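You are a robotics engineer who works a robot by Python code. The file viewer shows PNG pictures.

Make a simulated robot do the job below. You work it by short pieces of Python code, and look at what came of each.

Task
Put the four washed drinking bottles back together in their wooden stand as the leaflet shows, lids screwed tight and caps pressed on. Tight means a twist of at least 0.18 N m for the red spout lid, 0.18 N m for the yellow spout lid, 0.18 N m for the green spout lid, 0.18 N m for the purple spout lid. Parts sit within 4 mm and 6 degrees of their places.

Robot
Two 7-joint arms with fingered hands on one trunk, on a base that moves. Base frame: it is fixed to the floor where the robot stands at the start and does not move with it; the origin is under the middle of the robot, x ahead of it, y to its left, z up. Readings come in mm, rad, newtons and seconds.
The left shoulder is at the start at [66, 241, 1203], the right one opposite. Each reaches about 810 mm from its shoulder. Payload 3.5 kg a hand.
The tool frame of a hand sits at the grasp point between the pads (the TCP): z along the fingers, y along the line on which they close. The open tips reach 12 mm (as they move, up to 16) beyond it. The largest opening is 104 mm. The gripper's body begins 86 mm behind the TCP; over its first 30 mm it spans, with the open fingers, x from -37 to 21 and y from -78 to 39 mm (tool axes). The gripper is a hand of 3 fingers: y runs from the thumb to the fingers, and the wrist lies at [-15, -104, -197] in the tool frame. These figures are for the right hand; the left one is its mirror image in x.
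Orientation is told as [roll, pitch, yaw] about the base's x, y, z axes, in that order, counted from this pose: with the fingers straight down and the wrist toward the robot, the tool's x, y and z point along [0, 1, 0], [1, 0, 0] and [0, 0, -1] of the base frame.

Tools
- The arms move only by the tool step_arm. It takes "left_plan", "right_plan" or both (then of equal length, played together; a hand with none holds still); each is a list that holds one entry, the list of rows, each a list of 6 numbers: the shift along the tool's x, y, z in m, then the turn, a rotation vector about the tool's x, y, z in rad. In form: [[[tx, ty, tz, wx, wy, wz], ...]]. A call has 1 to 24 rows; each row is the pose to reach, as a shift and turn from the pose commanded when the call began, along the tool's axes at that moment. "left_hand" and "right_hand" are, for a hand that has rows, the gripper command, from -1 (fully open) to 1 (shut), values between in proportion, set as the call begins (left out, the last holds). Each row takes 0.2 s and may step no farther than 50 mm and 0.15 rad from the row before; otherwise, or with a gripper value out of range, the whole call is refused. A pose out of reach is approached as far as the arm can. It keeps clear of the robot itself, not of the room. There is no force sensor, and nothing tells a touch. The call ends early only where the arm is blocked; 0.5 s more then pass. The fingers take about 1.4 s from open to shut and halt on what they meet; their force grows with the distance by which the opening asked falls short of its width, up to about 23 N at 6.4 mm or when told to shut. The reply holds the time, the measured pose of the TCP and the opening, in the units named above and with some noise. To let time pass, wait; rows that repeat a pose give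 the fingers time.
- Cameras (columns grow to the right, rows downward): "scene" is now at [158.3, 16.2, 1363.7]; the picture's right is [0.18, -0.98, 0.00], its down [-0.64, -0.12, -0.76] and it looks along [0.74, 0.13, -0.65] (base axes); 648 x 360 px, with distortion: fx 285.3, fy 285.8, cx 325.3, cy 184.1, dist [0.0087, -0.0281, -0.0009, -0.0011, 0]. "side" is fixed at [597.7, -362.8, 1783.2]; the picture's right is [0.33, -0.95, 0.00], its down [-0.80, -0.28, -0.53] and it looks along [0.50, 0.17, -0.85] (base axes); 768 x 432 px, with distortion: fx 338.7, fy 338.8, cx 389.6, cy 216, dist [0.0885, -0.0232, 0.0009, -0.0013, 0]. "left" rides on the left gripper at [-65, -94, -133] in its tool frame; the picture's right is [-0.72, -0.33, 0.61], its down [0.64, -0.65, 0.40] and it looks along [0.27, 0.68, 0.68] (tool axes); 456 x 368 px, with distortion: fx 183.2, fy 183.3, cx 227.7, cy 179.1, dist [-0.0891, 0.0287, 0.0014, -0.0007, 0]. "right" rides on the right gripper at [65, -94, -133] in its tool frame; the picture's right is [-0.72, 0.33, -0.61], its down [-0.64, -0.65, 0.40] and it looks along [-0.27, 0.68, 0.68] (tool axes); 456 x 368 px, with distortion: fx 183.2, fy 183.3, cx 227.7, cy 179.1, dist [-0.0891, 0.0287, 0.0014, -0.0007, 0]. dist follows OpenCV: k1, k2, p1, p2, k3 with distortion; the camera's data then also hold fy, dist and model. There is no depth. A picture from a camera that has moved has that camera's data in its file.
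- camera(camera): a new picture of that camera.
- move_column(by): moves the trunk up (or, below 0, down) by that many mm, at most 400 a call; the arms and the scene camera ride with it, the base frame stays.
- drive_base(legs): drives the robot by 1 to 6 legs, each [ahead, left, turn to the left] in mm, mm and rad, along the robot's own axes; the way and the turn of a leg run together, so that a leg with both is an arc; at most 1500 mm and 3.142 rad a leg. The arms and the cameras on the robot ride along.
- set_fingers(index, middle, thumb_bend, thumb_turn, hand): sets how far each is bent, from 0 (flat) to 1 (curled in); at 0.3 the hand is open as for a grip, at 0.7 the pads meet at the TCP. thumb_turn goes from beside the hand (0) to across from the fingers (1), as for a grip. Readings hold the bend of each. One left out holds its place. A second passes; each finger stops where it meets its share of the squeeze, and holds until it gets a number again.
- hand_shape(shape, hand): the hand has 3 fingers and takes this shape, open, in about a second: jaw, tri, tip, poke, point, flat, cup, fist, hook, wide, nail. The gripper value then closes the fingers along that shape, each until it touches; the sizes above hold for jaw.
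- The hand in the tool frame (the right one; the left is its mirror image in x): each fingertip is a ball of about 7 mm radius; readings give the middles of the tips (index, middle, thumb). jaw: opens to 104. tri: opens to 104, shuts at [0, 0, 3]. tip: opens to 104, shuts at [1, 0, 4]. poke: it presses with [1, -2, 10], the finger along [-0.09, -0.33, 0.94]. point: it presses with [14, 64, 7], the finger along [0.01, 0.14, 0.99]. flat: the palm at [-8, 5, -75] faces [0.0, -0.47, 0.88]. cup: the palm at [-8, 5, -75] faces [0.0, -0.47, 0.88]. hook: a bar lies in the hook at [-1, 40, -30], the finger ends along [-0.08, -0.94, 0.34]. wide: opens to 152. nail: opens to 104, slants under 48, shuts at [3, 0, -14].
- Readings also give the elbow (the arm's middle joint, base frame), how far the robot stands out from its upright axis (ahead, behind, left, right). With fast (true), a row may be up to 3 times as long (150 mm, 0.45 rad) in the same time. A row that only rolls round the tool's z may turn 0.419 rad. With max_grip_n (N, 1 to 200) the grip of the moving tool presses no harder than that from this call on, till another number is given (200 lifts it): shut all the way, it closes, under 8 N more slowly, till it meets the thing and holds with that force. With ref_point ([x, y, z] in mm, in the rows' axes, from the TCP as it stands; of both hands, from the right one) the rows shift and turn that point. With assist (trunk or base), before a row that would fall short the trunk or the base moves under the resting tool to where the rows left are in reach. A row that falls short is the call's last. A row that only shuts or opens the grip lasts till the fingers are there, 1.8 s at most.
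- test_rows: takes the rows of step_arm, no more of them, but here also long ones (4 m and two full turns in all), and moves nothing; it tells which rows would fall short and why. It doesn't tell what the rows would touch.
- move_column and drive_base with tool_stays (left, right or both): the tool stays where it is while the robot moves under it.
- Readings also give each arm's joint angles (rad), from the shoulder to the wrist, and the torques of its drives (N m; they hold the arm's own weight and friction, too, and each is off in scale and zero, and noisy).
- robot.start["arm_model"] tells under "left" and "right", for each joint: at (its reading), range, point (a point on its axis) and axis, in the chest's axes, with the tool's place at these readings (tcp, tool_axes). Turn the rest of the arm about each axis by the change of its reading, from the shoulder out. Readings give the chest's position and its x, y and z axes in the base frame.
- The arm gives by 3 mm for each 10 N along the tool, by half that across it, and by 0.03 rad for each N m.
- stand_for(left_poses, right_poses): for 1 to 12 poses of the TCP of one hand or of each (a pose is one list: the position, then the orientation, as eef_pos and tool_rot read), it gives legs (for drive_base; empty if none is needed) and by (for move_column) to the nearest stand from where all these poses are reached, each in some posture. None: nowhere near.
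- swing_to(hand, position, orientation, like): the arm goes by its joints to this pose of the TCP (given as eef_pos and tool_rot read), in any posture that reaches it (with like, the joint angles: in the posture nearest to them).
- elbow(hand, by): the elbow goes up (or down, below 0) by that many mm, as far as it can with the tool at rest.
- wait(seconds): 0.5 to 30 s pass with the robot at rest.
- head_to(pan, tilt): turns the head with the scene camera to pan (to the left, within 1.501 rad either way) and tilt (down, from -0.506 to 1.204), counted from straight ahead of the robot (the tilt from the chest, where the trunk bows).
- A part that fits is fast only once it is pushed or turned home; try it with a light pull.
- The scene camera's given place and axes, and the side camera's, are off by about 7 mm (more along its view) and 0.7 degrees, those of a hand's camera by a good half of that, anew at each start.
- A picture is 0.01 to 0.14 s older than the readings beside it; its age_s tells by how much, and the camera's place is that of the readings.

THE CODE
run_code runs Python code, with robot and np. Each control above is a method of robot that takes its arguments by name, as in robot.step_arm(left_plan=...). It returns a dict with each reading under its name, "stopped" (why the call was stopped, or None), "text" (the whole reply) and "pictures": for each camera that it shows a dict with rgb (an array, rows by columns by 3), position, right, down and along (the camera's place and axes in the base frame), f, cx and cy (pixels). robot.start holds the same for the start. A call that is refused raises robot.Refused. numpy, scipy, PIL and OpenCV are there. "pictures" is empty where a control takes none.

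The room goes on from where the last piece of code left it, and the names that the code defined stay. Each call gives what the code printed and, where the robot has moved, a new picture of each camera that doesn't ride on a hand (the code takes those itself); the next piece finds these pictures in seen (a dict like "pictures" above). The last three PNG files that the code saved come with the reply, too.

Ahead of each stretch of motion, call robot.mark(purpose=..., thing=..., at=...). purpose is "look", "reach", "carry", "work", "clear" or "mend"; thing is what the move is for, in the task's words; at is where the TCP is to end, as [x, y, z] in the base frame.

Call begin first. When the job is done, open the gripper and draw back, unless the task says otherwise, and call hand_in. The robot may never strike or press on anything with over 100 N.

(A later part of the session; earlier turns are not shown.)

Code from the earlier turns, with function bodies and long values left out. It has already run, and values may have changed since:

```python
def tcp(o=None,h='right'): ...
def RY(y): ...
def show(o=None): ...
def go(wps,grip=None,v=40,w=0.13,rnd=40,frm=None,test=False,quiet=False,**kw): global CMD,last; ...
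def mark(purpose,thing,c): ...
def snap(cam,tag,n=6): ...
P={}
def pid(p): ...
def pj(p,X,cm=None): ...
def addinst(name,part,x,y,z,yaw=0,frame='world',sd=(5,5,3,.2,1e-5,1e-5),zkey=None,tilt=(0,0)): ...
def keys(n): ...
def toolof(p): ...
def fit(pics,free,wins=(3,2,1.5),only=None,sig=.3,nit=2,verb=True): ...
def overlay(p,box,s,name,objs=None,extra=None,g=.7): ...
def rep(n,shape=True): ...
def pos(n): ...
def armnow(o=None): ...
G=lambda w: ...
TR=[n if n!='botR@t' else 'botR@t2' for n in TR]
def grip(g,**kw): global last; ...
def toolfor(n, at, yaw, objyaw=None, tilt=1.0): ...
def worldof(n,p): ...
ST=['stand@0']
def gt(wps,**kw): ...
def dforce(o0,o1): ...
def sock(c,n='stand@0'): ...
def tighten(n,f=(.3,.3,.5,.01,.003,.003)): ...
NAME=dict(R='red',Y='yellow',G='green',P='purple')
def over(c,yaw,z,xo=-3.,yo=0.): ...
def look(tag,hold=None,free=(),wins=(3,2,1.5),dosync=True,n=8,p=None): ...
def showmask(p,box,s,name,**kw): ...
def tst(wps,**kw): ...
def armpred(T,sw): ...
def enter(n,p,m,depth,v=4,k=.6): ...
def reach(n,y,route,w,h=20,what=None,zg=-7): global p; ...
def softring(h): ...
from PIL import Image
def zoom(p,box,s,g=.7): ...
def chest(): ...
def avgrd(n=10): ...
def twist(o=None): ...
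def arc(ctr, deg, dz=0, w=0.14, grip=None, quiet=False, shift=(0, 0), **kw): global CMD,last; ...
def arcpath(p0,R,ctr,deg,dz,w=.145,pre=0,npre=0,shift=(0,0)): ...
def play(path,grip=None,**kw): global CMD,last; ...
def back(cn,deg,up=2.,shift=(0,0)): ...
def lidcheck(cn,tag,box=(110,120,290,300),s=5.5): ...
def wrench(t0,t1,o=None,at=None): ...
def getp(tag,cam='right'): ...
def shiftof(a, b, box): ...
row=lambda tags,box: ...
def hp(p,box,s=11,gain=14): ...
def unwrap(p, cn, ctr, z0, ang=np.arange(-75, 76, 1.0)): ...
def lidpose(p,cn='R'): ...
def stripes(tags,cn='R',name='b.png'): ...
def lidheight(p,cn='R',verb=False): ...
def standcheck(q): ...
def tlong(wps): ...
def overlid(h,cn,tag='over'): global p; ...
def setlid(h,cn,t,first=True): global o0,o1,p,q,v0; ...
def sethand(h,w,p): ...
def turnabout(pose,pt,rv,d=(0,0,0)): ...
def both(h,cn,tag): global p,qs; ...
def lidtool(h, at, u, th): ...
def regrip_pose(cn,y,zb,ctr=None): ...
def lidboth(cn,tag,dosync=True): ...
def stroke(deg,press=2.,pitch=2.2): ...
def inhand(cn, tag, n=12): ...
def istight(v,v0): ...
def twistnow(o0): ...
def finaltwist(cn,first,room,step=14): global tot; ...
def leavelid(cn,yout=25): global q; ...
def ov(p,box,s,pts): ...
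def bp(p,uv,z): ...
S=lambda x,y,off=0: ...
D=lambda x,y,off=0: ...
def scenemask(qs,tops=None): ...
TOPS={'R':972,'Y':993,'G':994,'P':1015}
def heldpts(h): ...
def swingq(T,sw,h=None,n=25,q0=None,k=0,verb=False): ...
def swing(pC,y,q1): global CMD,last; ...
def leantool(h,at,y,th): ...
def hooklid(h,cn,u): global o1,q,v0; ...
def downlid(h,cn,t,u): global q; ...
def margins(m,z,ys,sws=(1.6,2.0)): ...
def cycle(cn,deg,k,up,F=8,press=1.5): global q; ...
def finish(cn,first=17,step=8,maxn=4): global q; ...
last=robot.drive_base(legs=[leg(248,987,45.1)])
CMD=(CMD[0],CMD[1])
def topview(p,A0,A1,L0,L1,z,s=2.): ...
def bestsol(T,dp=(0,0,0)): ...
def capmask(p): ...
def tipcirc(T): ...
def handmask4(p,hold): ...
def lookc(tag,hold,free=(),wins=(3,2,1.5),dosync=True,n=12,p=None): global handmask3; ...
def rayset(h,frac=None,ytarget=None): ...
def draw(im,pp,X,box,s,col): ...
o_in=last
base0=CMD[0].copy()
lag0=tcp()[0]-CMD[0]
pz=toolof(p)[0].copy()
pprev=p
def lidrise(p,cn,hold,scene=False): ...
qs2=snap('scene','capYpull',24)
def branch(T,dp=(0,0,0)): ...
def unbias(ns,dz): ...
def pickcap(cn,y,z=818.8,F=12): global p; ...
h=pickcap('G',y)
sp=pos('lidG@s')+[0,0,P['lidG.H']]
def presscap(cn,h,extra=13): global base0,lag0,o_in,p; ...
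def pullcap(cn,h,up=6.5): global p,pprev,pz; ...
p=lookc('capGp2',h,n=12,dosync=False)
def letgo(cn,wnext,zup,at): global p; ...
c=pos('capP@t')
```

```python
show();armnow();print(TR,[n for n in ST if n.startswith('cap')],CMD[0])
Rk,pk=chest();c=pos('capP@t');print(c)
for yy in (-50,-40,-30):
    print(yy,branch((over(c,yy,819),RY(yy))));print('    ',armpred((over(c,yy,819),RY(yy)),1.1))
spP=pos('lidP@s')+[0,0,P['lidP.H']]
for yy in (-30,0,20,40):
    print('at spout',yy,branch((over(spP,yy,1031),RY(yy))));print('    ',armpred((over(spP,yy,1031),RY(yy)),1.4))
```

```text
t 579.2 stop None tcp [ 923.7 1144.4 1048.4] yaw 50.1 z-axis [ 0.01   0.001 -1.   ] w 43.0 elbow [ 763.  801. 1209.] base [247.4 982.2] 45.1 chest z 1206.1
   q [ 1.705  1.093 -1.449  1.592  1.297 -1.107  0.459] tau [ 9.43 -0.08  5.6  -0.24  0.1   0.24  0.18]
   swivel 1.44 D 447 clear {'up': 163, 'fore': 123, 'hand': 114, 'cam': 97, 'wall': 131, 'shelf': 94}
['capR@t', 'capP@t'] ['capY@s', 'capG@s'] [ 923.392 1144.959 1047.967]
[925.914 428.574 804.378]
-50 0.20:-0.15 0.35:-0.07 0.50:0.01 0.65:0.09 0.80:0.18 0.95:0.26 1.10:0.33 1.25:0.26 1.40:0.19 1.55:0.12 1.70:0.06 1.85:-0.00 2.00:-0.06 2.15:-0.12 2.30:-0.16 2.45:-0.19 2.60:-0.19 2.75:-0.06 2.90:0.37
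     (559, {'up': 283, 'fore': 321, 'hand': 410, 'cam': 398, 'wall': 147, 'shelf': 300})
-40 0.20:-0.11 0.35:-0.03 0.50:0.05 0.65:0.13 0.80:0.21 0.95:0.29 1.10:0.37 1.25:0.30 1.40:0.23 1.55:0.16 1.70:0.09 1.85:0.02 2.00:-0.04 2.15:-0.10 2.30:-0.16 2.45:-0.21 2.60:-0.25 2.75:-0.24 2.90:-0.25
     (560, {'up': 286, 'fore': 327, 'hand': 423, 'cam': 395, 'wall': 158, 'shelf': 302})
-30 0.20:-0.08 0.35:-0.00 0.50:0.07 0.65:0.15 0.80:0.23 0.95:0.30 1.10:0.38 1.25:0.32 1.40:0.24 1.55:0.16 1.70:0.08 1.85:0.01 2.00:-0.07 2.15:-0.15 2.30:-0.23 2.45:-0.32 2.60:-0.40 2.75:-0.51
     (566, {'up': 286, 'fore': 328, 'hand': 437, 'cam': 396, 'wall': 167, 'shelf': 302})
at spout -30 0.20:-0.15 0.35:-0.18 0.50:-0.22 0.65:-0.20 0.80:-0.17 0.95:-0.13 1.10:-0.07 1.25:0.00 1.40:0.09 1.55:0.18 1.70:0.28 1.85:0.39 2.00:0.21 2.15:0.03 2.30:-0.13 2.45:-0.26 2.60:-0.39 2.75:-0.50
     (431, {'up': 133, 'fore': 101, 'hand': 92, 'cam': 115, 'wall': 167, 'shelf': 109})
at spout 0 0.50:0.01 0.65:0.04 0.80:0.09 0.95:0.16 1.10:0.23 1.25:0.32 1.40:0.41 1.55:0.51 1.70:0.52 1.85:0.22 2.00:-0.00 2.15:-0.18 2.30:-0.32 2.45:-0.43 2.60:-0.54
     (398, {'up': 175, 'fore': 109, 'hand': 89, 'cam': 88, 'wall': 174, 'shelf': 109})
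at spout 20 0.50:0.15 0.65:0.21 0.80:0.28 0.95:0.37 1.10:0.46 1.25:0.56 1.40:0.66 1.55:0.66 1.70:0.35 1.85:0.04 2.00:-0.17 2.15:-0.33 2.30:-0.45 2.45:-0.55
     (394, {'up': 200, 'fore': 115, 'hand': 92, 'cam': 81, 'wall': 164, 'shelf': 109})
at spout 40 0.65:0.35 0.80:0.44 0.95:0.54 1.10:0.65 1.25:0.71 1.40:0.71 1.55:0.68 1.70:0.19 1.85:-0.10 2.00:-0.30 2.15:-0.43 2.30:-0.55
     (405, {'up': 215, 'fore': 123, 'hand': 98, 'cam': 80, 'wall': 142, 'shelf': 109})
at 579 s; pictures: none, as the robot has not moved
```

```python
y=-40;cn='P';mark('reach','purple cap',over(c,y,819))
gt([((923,1095,1064),46),((918,990,1062),36),((905,880,1030),24)],rnd=30,v=44)
d=reach('capP@t',y,[((895,600,930),y+15)],42,h=20,what='purple cap',zg=0)
print(pos('capP@t'))
```

```text
t 581.3 stop None tcp [ 906.9  880.4 1028.1] yaw 24.3 z-axis [-0.001  0.003 -1.   ] w 43.0 elbow [ 637.  611. 1209.] base [247.4 982.2] 45.1 chest z 1206.8
   q [ 1.667  1.855 -1.471  2.033  1.25  -1.082  0.627] tau [ 2.62 -0.34  5.3  -1.18 -0.06  0.22  0.11]
   swivel 1.44 D 355 clear {'up': 300, 'fore': 165, 'hand': 100, 'cam': 86, 'wall': 179, 'shelf': 111}
t 584.4 stop None tcp [929.1 428.2 838.4] yaw -39.8 z-axis [ 0.     0.004 -1.   ] w 43.0 elbow [ 610.  596. 1148.] base [247.4 982.2] 45.1 chest z 1207.5
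   q [ 2.079  1.96  -2.412  0.803  1.428 -0.543  0.606] tau [-1.31 -6.77  3.48 -2.41 -0.03  0.37  0.17]
   swivel 1.84 D 556 clear {'up': 300, 'fore': 357, 'hand': 425, 'cam': 395, 'wall': 159, 'shelf': 255}
capPpre/right 26 rms 0.51 dpic [-0.236  0.172  0.254 -0.194 -0.391  0.082]
capP@t x=926.0(0.6) y=427.9(0.7) z=804.4(1.0)
   sync: actual-cmd [-0.42 -1.85 -1.01] [3.2 3.2 1.6]  reading-actual [ 1.67 -0.78  0.44]
moved [ 0.128 -0.658  0.   ]
[926.042 427.917 804.378]
at 584 s; pictures: scene, side, b.png
```

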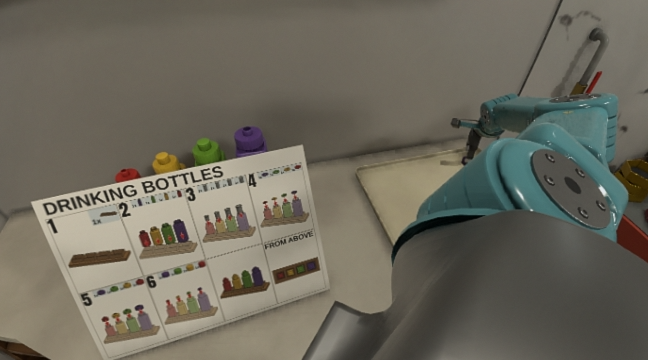

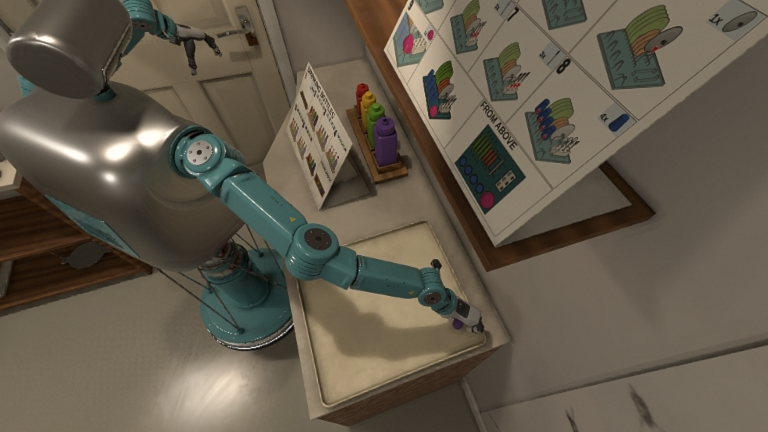

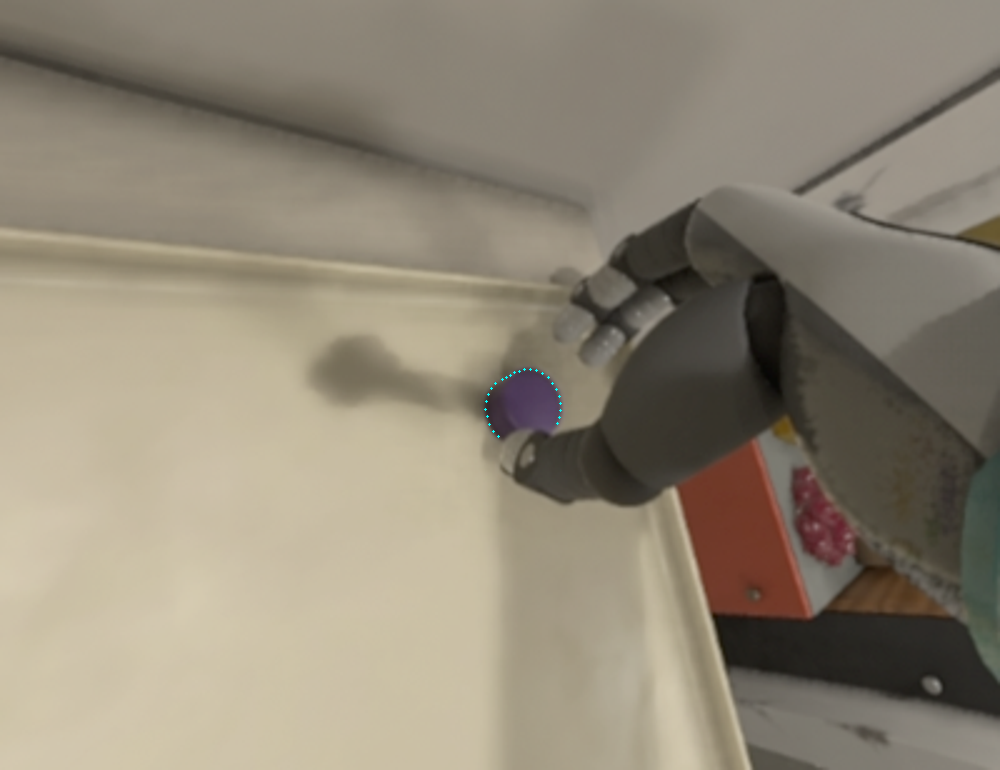

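```python
h=pickcap('P',y)
```

```text
t 585.6 stop None tcp [927.5 431.1 819.7] yaw -39.9 z-axis [ 0.002 -0.01  -1.   ] w 43.0 elbow [ 607.  604. 1128.] base [247.4 982.2] 45.1 chest z 1208.1
   q [ 2.264  2.002 -2.47   0.773  1.281 -0.559  0.611] tau [-0.68 -9.91  3.5  -1.8   0.16  0.36  0.11]
lag [0.501 0.779 0.9  ]
capPlow/right 23 rms 0.68 dpic [ 0.095  0.313  0.311 -0.401  0.122 -0.026]
   poor fit: {'capP@t': 0.68}
cap in tool [-3.586  1.138 15.174]
   grip t 587.1 w 23.6 [[6.6, 14.1, 3.8], [-10.8, 19.0, 4.1], [-0.3, -24.2, 3.3]] None
t 588.6 stop None tcp [928.4 432.9 859.2] yaw -39.9 z-axis [ 0.004 -0.011 -1.   ] w 18.5 elbow [ 592.  593. 1145.] base [247.4 982.2] 45.1 chest z 1208.1
   q [ 2.091  2.042 -2.203  0.915  1.194 -0.672  0.651] tau [-1.21 -6.77  4.   -1.39  0.05  0.24  0.12]
[[6.0, 11.8, 4.3], [-10.9, 16.1, 4.1], [0.3, -19.5, 3.3]] [-6.53  -2.087] 18.704647885978936
capPlift/right 20 rms 0.36 dpic [0. 0. 0. 0. 0. 0.]
capP@h x=-6.0(0.4) y=-0.8(0.7) z=13.0(0.8) ax=0.0061(34.4) ay=0.0167(32.2)
   held pts,rms (20, np.float64(0.3554475315572275))
   sync: actual-cmd [1.03 3.5  1.1 ] [-2.8  2.   1. ]  reading-actual [ 0.33 -0.98 -0.7 ]
at 589 s; pictures: scene, side, a.png
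```

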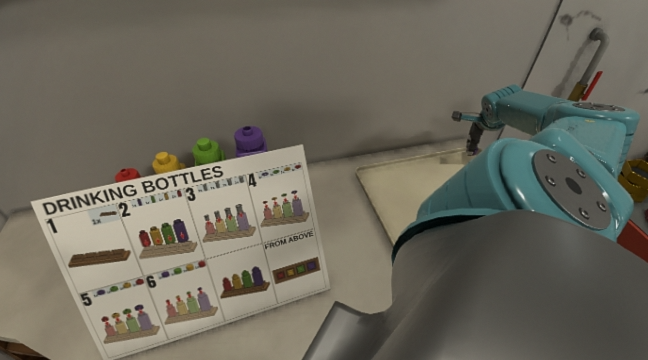

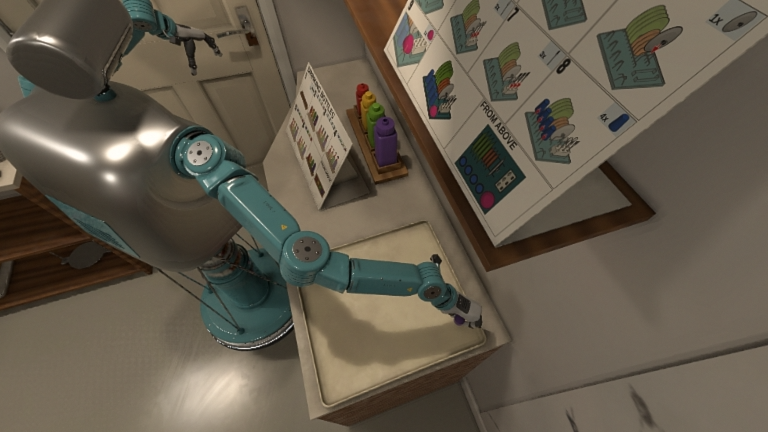

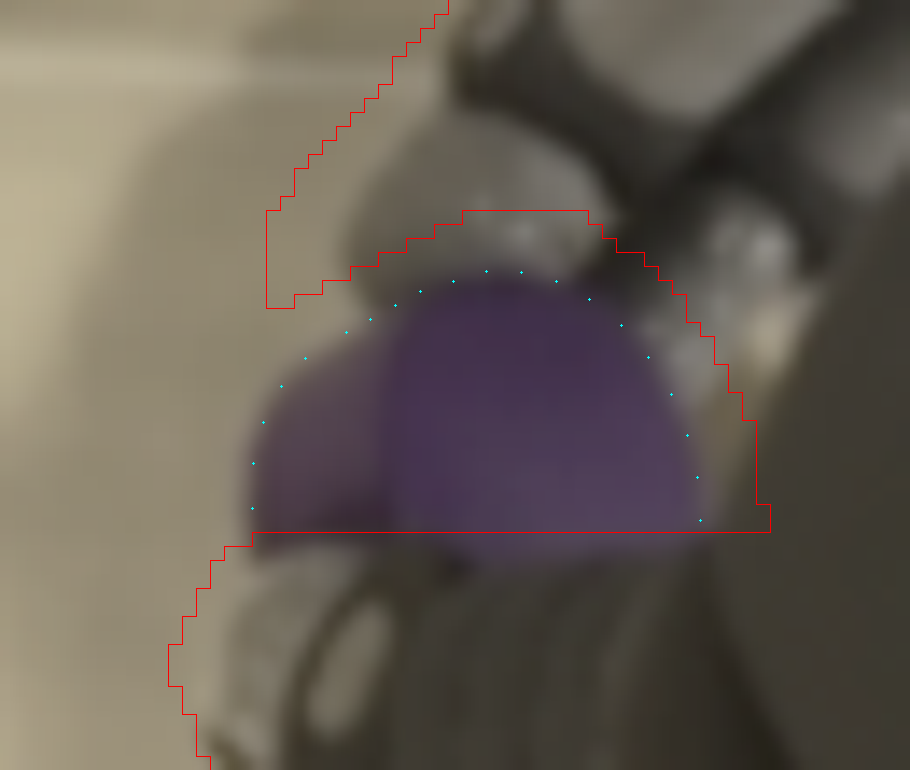

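```python
tighten(h,(1.5,1,1,1e-5,.03,.03));y=20
sp=pos('lidP@s')+[0,0,P['lidP.H']];print(sp)
T=toolfor(h,sp+[0,0,12],y,tilt=0)
W1=[((900,600,935),-25),((905,880,1045),12),((918,975,1066),y),(T[0]+[0,-10,9],y),T]
print(tst(W1))
gt(W1,rnd=25,v=40)
p=lookc('capPover',h,n=16);showmask(p,(150,160,290,290),7,'a.png')
print(worldof(h,p)[0]-sp,last['right_fingertips'])
```

```text
[ 926.52  1048.255 1030.289]
(17, 'every row is in reach')
t 592.9 stop None tcp [ 926.  1053.5 1056.2] yaw 19.7 z-axis [-0.     0.004 -1.   ] w 18.1 elbow [ 744.  741. 1222.] base [247.4 982.2] 45.1 chest z 1204.7
   q [ 1.862  1.29  -1.602  1.843  1.101 -1.33   1.04 ] tau [ 7.16 -1.67  5.11 -1.15 -0.41  0.23  0.17]
   swivel 1.47 D 397 clear {'up': 213, 'fore': 139, 'hand': 108, 'cam': 106, 'wall': 165, 'shelf': 86}
capPover/right 953 rms 0.48 dpic [ 0.395 -0.254 -0.361 -0.181 -0.411 -0.656]
   poor fit: {'botG@s': 0.63, 'capY@s': 0.75, 'capG@s': 0.8}
capP@h x=-6.2(0.5) y=-0.7(0.6) z=12.5(0.7) ax=-0.0115(27.6) ay=0.0084(26.1)
   held pts,rms (20, np.float64(0.45065092627238207))
   sync: actual-cmd [ 0.81 -0.56  0.39] [ 4.9  1.2 -5.7]  reading-actual [-0.04 -0.14  0.49]
[ 0.925 -0.664 12.937] [[6.0, 11.8, 4.3], [-10.9, 16.1, 4.1], [-0.9, -19.0, 3.2]]
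at 593 s; pictures: scene, side, a.png
```

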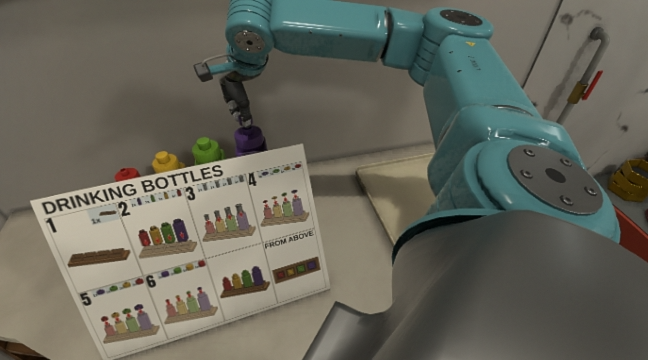

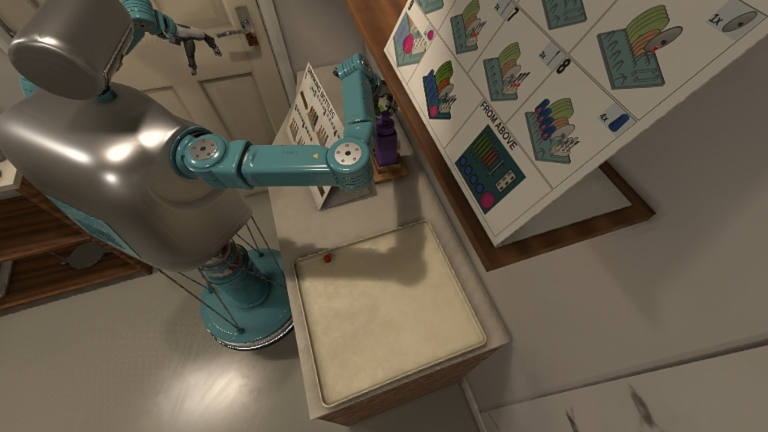

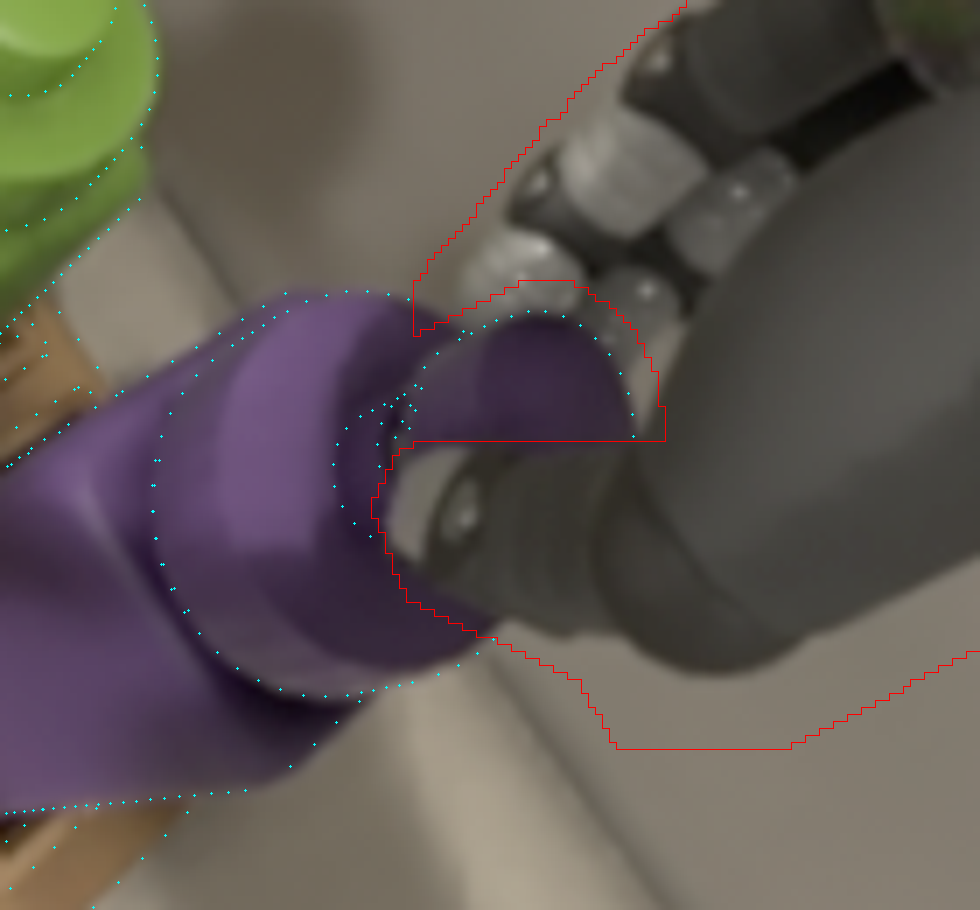

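```python
lag,f=enter(h,p,sp,5,v=4,k=.7)
p=lookc('capPin',h,n=16,dosync=False);showmask(p,(150,160,290,290),7,'a.png')
print(worldof(h,p)[0]-sp,'actual-cmd',toolof(p)[0]-CMD[0])
```

```text
t 594.3 stop None tcp [ 926.1 1052.5 1035.8] yaw 19.7 z-axis [-0.001  0.006 -1.   ] w 18.1 elbow [ 742.  738. 1215.] base [247.4 982.2] 45.1 chest z 1204.7
   q [ 1.822  1.299 -1.614  1.854  1.07  -1.29   1.065] tau [ 7.04 -0.88  5.28 -0.75 -0.37  0.15  0.16]
lag [ 0.999 -1.792 -1.977] force [ 0.669  0.663 -0.607] [[6.0, 11.8, 4.3], [-10.9, 16.1, 4.1], [-0.9, -19.0, 3.2]]
capPin/right 936 rms 0.46 dpic [-0.147 -0.244 -0.048  0.046 -1.044  0.534]
   poor fit: {'botG@s': 0.61, 'capY@s': 0.75, 'capG@s': 0.7}
capP@h x=-6.5(0.5) y=-0.6(0.6) z=12.5(0.7) ax=-0.0051(28.0) ay=0.0061(26.3)
   held pts,rms (20, np.float64(0.4695397490418076))
[ 1.109 -0.488 -5.854] actual-cmd [ 0.931 -0.288 -0.775]
at 594 s; pictures: scene, side, a.png
```

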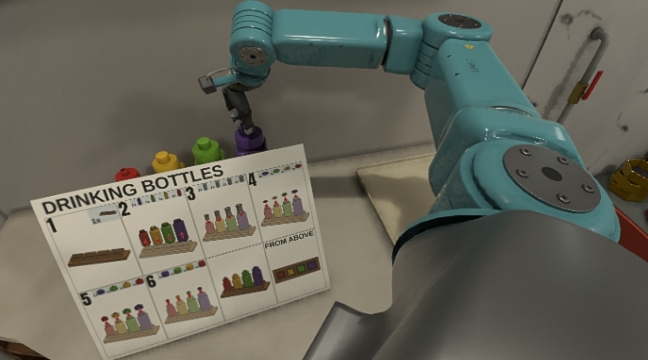

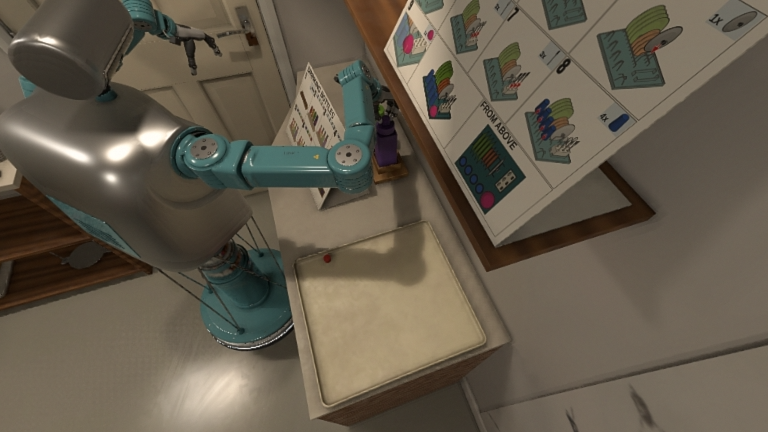

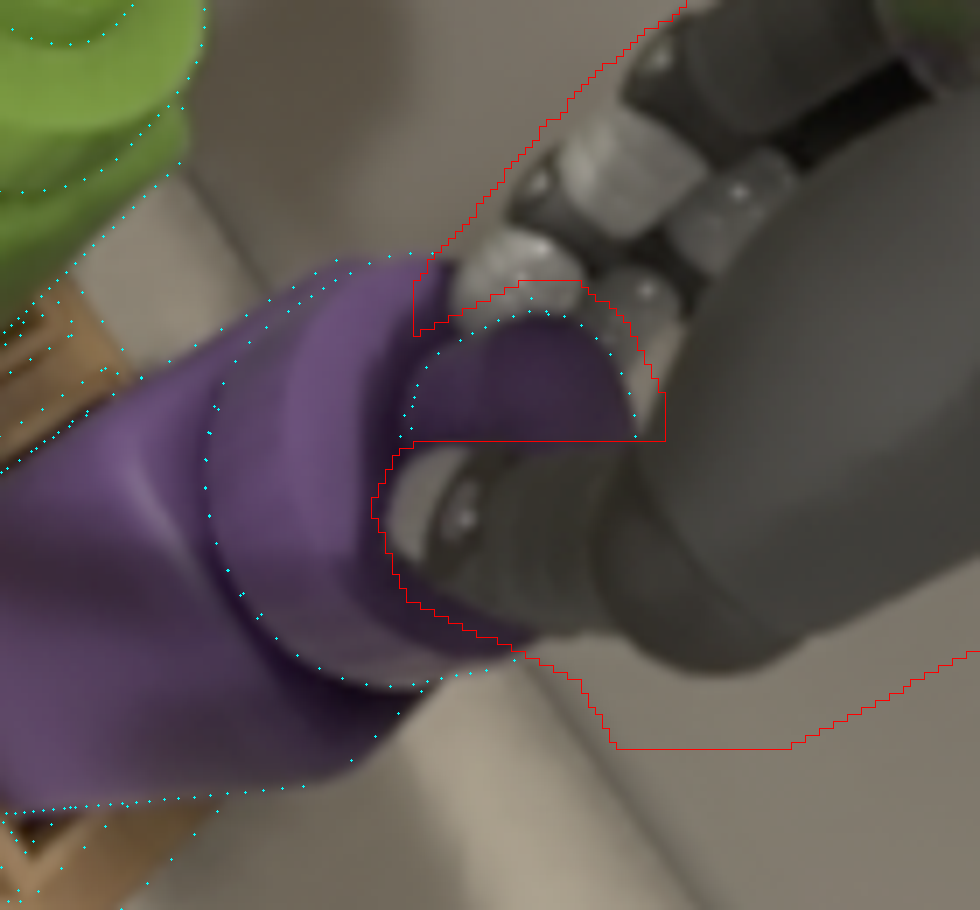

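```python
def presscap(cn,h,extra=17,dxy=(0,0)):
    global p,o_in,base0,lag0
    mark('work',NAME[cn]+' cap',CMD[0]+[0,0,-7]);o_in=last;base0=CMD[0]+np.r_[dxy,0];lag0=tcp()[0]-CMD[0]
    d=11.2+(worldof(h,p)[0]-sp)[2]
    go([(base0+[0,0,-4],CMD[1]),(base0+[0,0,-d-extra],CMD[1])],v=3,rnd=1,grip=1.0,max_grip_n=200)
    print('lag',tcp()[0]-CMD[0]-lag0,'force',dforce(o_in,last),last['right_fingertips'])
    p=lookc('cap%sp'%cn,h,n=16,dosync=False);showmask(p,(150,160,290,290),7,'a.png')
    print('cap - spout top',worldof(h,p)[0]-sp,'actual-cmd',toolof(p)[0]-CMD[0])
presscap('P',h,18,(-1.1,1.0))
```

```text
t 596.5 stop None tcp [ 924.7 1055.6 1031. ] yaw 19.8 z-axis [ 0.011  0.009 -1.   ] w 17.8 elbow [ 745.  736. 1212.] base [247.4 982.2] 45.1 chest z 1205.3
   q [ 1.794  1.297 -1.613  1.857  1.042 -1.265  1.084] tau [-2.95 -1.48 -3.89 -0.25  2.36 -1.07 -0.04]
lag [-0.268  2.113 18.546] force [ 3.909 -0.789 22.232] [[3.6, 10.6, 2.3], [-10.9, 16.1, 4.1], [-0.9, -17.9, 1.4]]
capPp/right 939 rms 0.46 dpic [ 0.196 -0.237  0.718 -0.782 -0.922 -0.515]
   poor fit: {'lidP@s': 0.68, 'capY@s': 0.77, 'capG@s': 0.8}
capP@h x=-8.2(0.5) y=0.2(0.6) z=11.6(0.7) ax=0.0076(28.1) ay=0.0208(27.0)
   held pts,rms (18, np.float64(0.2725394315628521))
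cap - spout top [  1.264   0.235 -11.364] actual-cmd [ 0.717  0.741 16.165]
at 597 s; pictures: scene, side, a.png
```

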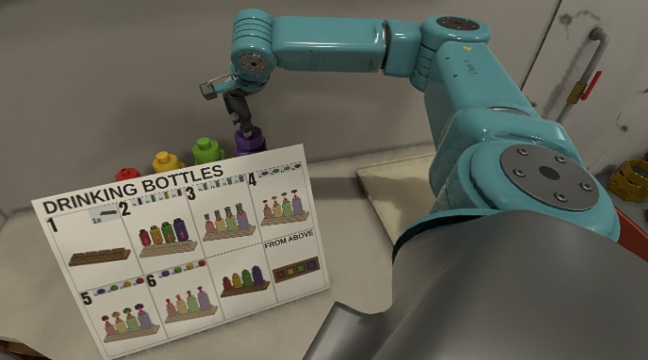

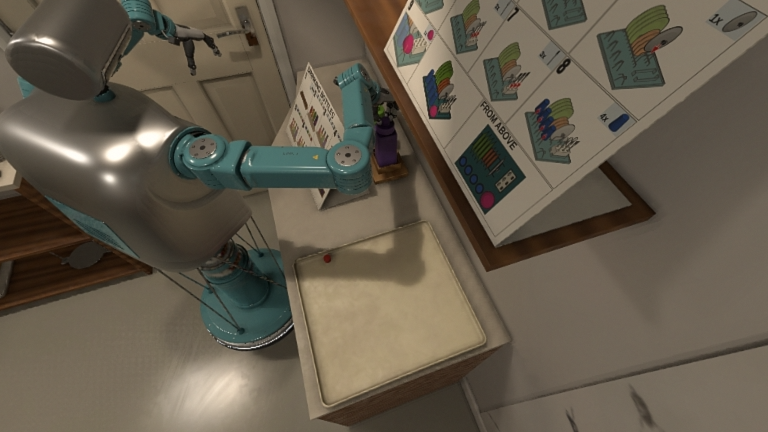

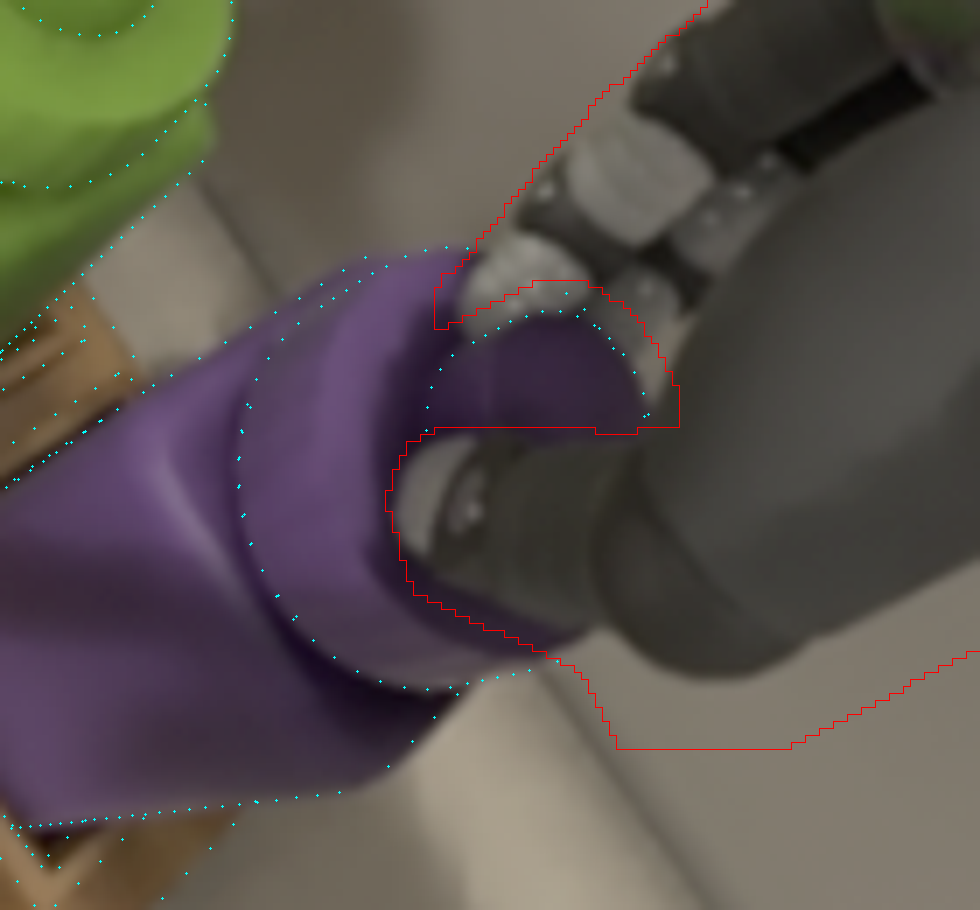

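```python
pullcap('P',h,7)
```

```text
t 598.0 stop None tcp [ 922.7 1053.6 1034.8] yaw 19.8 z-axis [ 0.001 -0.001 -1.   ] w 16.6 elbow [ 746.  740. 1211.] base [247.4 982.2] 45.1 chest z 1205.6
   q [ 1.803  1.299 -1.599  1.868  1.058 -1.3    1.073] tau [ 8.27 -0.56  6.21 -0.88 -0.17  0.14  0.14]
lag [-2.235  0.098 -0.819] force [ 2.145  0.975 -3.11 ] [[3.6, 10.6, 2.3], [-10.9, 16.1, 4.1], [-1.1, -18.9, 2.6]]
TCP rose [-1.967 -2.015  3.8  ]
capPpull/right 749 rms 0.45 dpic [ 0.821 -0.576 -0.513  0.134 -0.412 -0.243]
   start 0 lid moved [-0.9  0.2 -0.8] (36, np.float64(1.0310640172419872))
   start 4 lid moved [-1.2  1.3  3. ] (33, np.float64(0.6916065820127408))
at 598 s; pictures: scene, side, a.png
```

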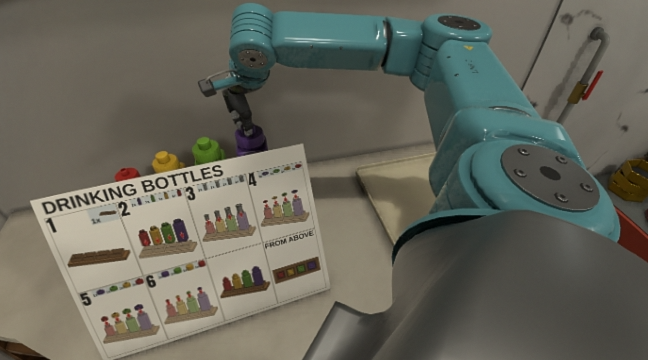

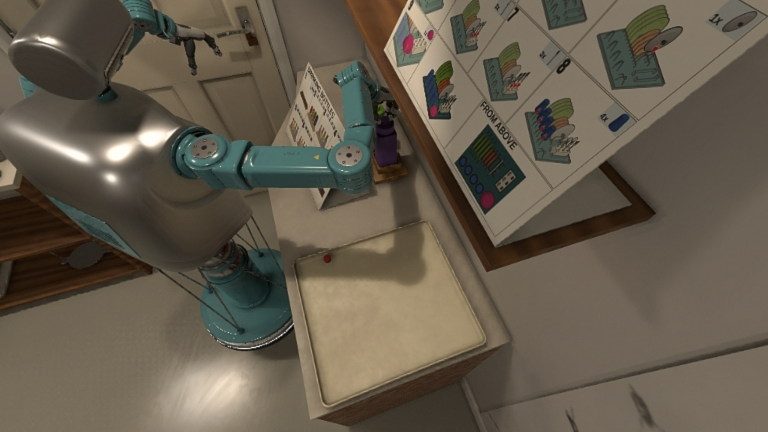

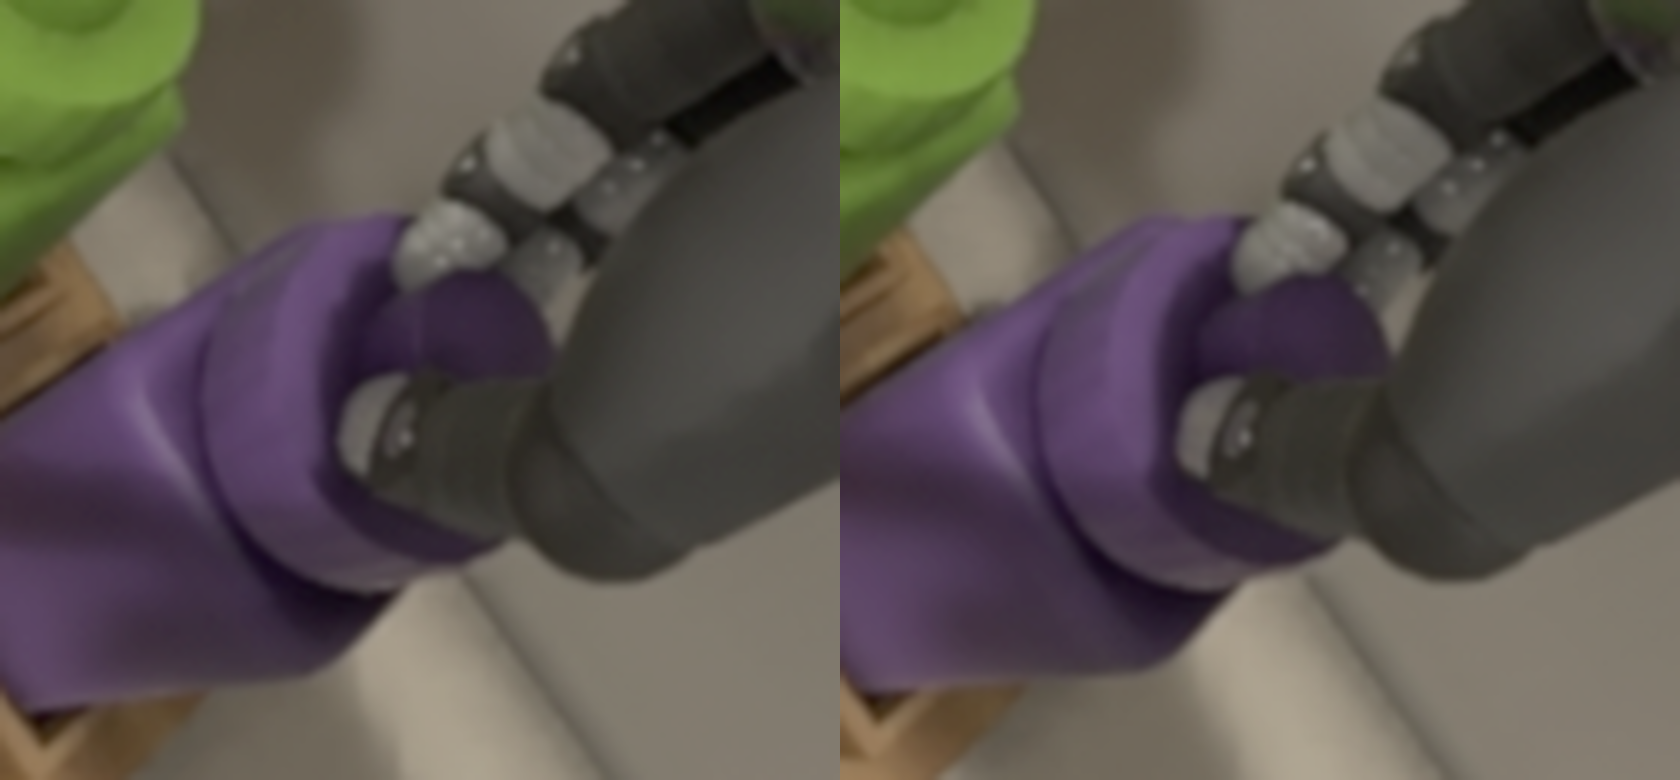

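```python
qs3=snap('scene','capPpull',24);qs3['mask']=scenemask(qs3);uu=pj(qs3,sp).round().astype(int);qs3['mask'][:uu[1]+3,uu[0]-14:uu[0]+9]=True
lidrise(qs3,'P',None,True)
box=(185,105,285,170)
Image.fromarray(np.hstack([zoom(qs2,box,9),zoom(qs3,box,9)])).save('a.png')
```

```text
capPpull/scene 197 rms 0.38 dpic [-0.308  0.177 -0.183 -0.862 -1.882 -2.262]
   start 0 lid moved [ 0.2 -1.7  0.4] (57, np.float64(0.4749792484272467))
   start 4 lid moved [-0.1 -1.7  0.6] (57, np.float64(0.4728924299590423))
at 598 s; pictures: a.png
```

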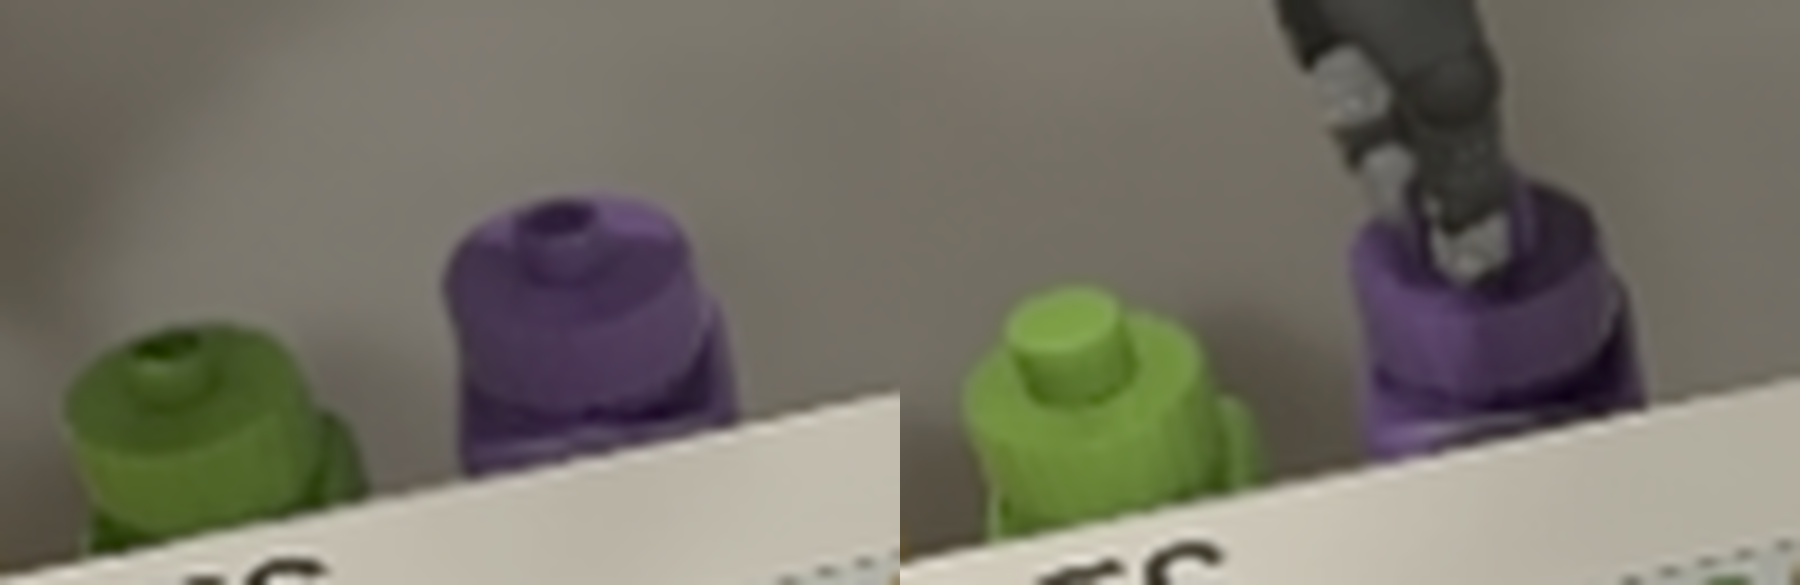

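```python
go([(CMD[0]+[.8,.6,4],CMD[1])],v=4)
print('lag',tcp()[0]-CMD[0]-lag0,'force',dforce(o_in,last),last['right_fingertips'])
p=snap('right','capPpull2',16);box=(150,160,290,290)
Image.fromarray(np.hstack([zoom(pprev,box,6),zoom(p,box,6)])).save('b.png')
print('TCP rose',tcp()[0]-tcp(pprev['rd'])[0])
qs3=snap('scene','capPpull2',24);qs3['mask']=scenemask(qs3);qs3['mask'][:uu[1]+1,uu[0]-14:uu[0]+9]=True
lidrise(qs3,'P',None,True)
box=(185,105,285,170)
Image.fromarray(np.hstack([zoom(qs2,box,9),zoom(qs3,box,9)])).save('a.png')
```

```text
t 599.1 stop None tcp [ 924.1 1053.8 1040.2] yaw 19.8 z-axis [ 0.001 -0.001 -1.   ] w 16.6 elbow [ 743.  742. 1216.] base [247.4 982.2] 45.1 chest z 1205.7
   q [ 1.81   1.293 -1.59   1.859  1.066 -1.309  1.063] tau [ 7.78 -1.78  6.04 -1.25 -0.24  0.21  0.11]
lag [-1.71  -0.273  0.581] force [ 1.126  0.131 -1.752] [[3.6, 10.6, 2.3], [-10.9, 16.1, 4.1], [-1.1, -18.9, 2.6]]
TCP rose [-0.642 -1.786  9.2  ]
capPpull2/scene 195 rms 0.40 dpic [-0.28   0.175 -0.206 -0.9   -1.864 -2.201]
   start 0 lid moved [-0.1 -1.   1. ] (52, np.float64(0.7760313872547594))
   start 4 lid moved [ 0.6 -1.2  6.3] (57, np.float64(0.3989598684431914))
at 599 s; pictures: scene, side, b.png, a.png
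```

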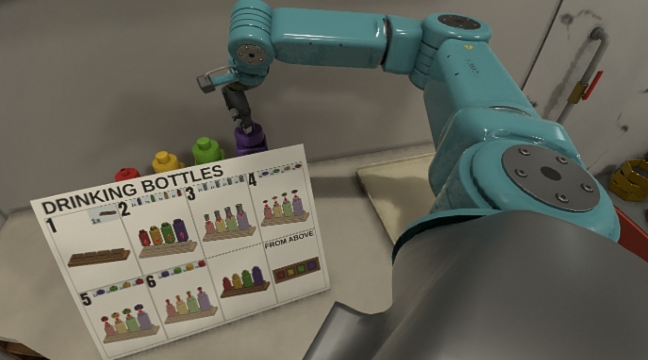

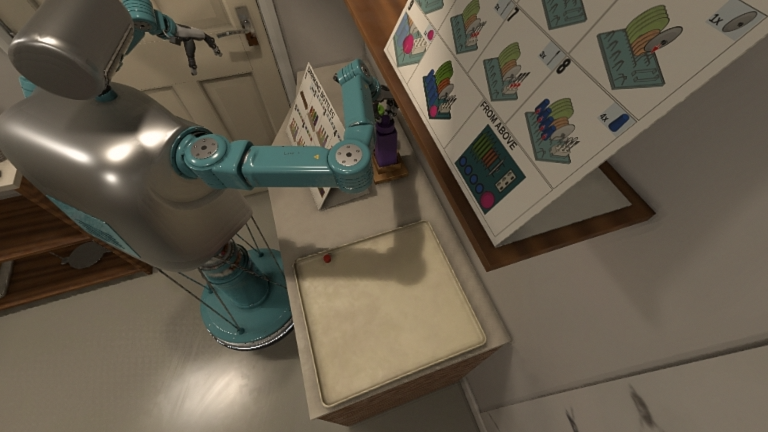

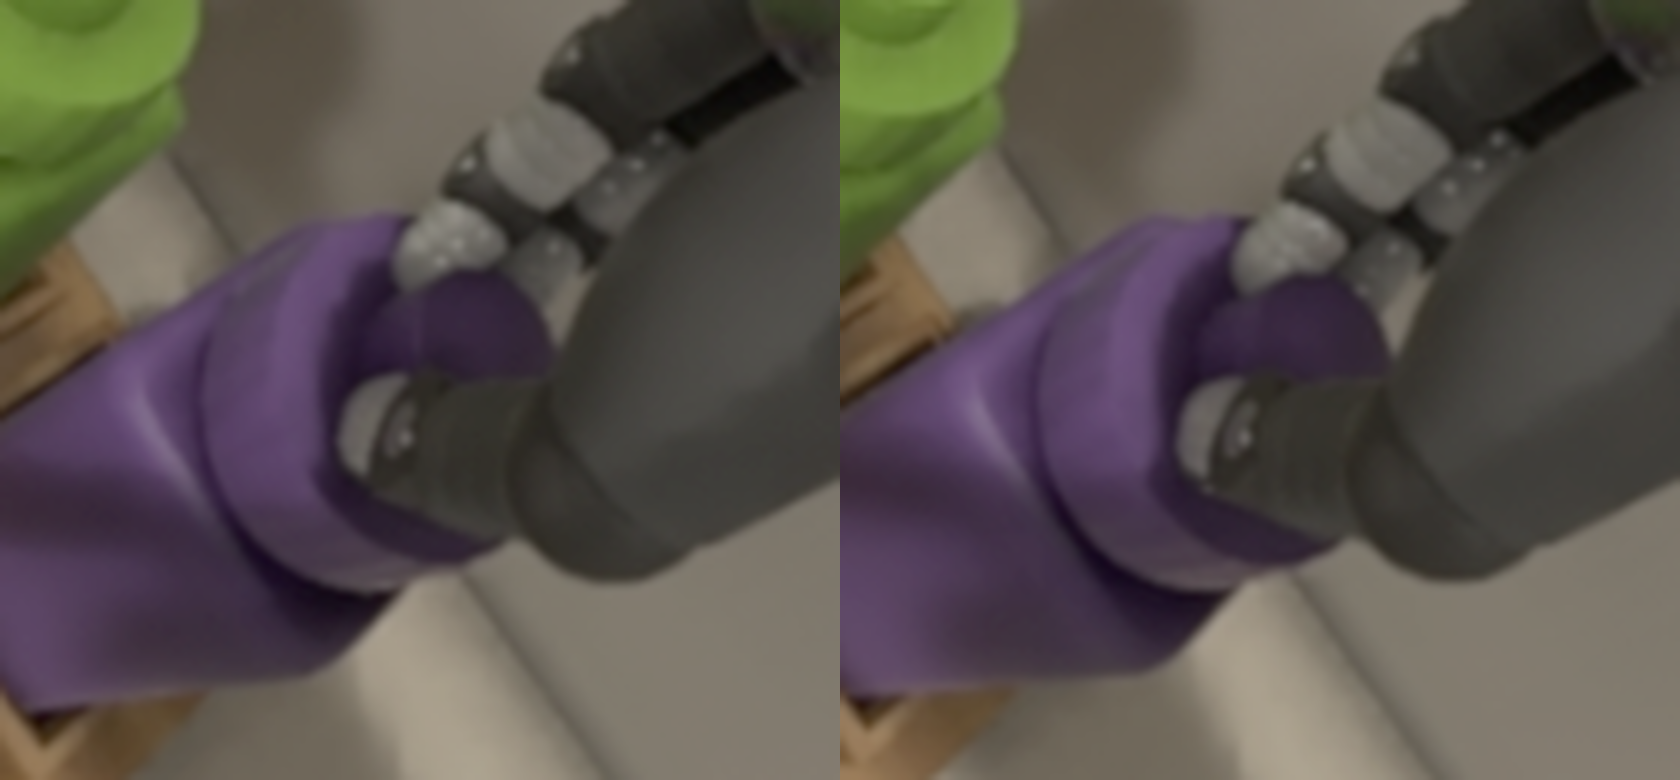

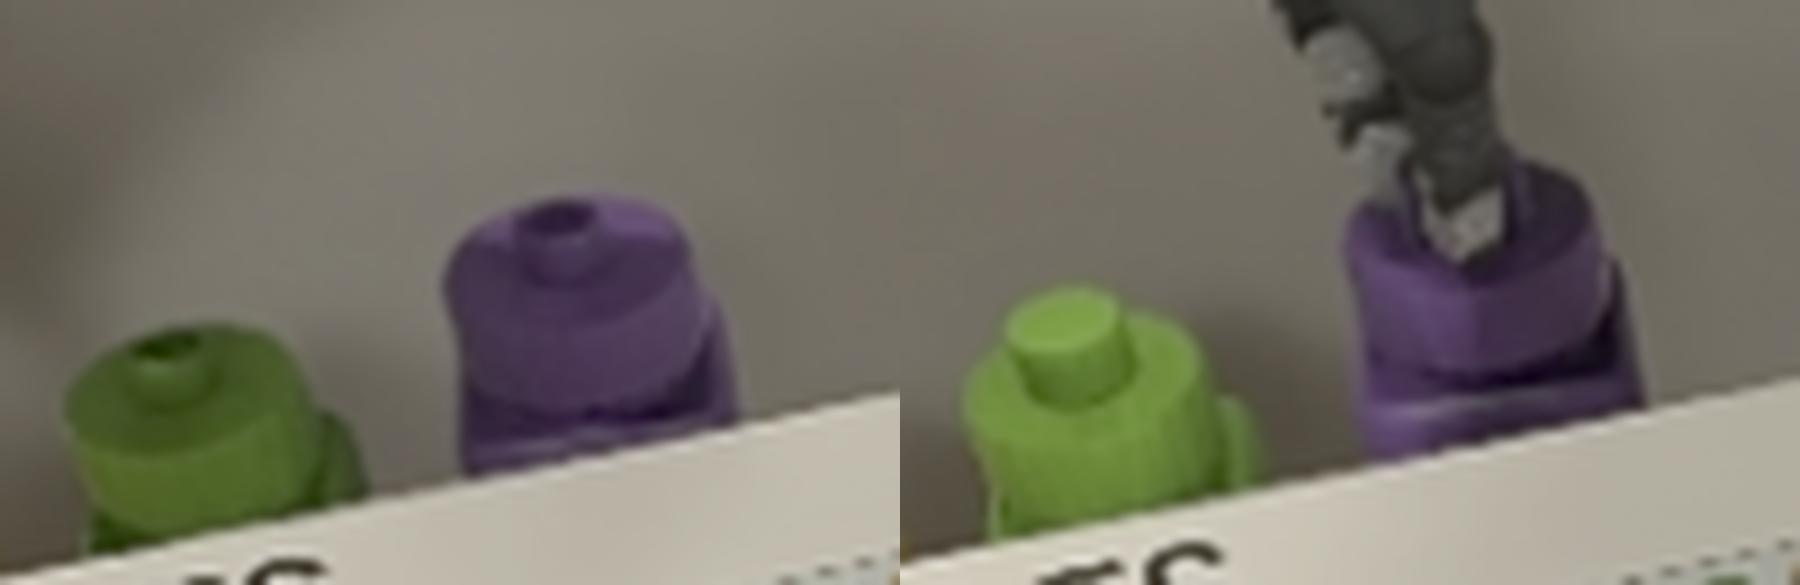

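```python
print({k:round(P[k],4) for k in keys('stand@0')[:4]});print([ (c_,sock(c_)) for c_ in 'RYGP'])
print({c_:(pos('bot%s@s'%c_).round(1),round(np.degrees(P['bot%s@s.yaw'%c_]),1)) for c_ in 'RYGP'})
addinst('botP@x','botP',*pos('botP@s')[:2],831.5,yaw=P['botP@s.yaw'],sd=(3,3,1,.06,.03,.03))
addinst('lidP@x','lidP',*pos('lidP@s')[:2]+[0,-1],997+7,sd=(2,2,1,1e-5,.01,.01))
p['objs']=[n for n in ST if n not in('botP@s','lidP@s')]+['botP@x','lidP@x',h];p['mask']=handmask4(p,h)
for w in(4,3,2,1.5):st=fit([p],lambda k:k.startswith((pid(p)+'.','botP@x.','lidP@x.')),wins=(w,),verb=w==1.5)
rep('botP@x',False);rep('lidP@x',False);print(st[(pid(p),'botP@x')])
overlay(p,(60,130,290,320),4.5,'a.png')
```

```text
{'stand@0.x': 928.1351, 'stand@0.y': 1178.1855, 'cnt.z': 803.5807, 'stand@0.yaw': -0.0099}
[('R', array([ 929.536, 1319.675,  824.   ])), ('Y', array([ 928.692, 1234.473,  824.   ])), ('G', array([ 927.796, 1143.911,  824.   ])), ('P', array([ 926.849, 1048.303,  824.   ]))]
{'R': (array([ 929.4, 1319.7,  824.5]), np.float64(-4.6)), 'Y': (array([ 928.6, 1234.4,  824.5]), np.float64(-2.0)), 'G': (array([ 926.6, 1142.7,  824.5]), np.float64(-0.8)), 'P': (array([ 925.6, 1049.5,  824.5]), np.float64(-3.5))}
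capPpull2/right 935 rms 0.48 dpic [-0.047 -0.392  0.131 -0.586 -0.072  0.259]
botP@x x=924.2(0.4) y=1047.3(0.4) z=832.1(0.8) yaw=-0.1048(9.1) ax=-0.0116(2.8) ay=-0.0072(3.7)
lidP@x x=925.7(0.4) y=1046.3(0.2) z=1004.0(0.7) ax=-0.0019(9.6) ay=0.0027(9.6)
(76, np.float64(0.5976954951820767))
at 599 s; pictures: a.png
```

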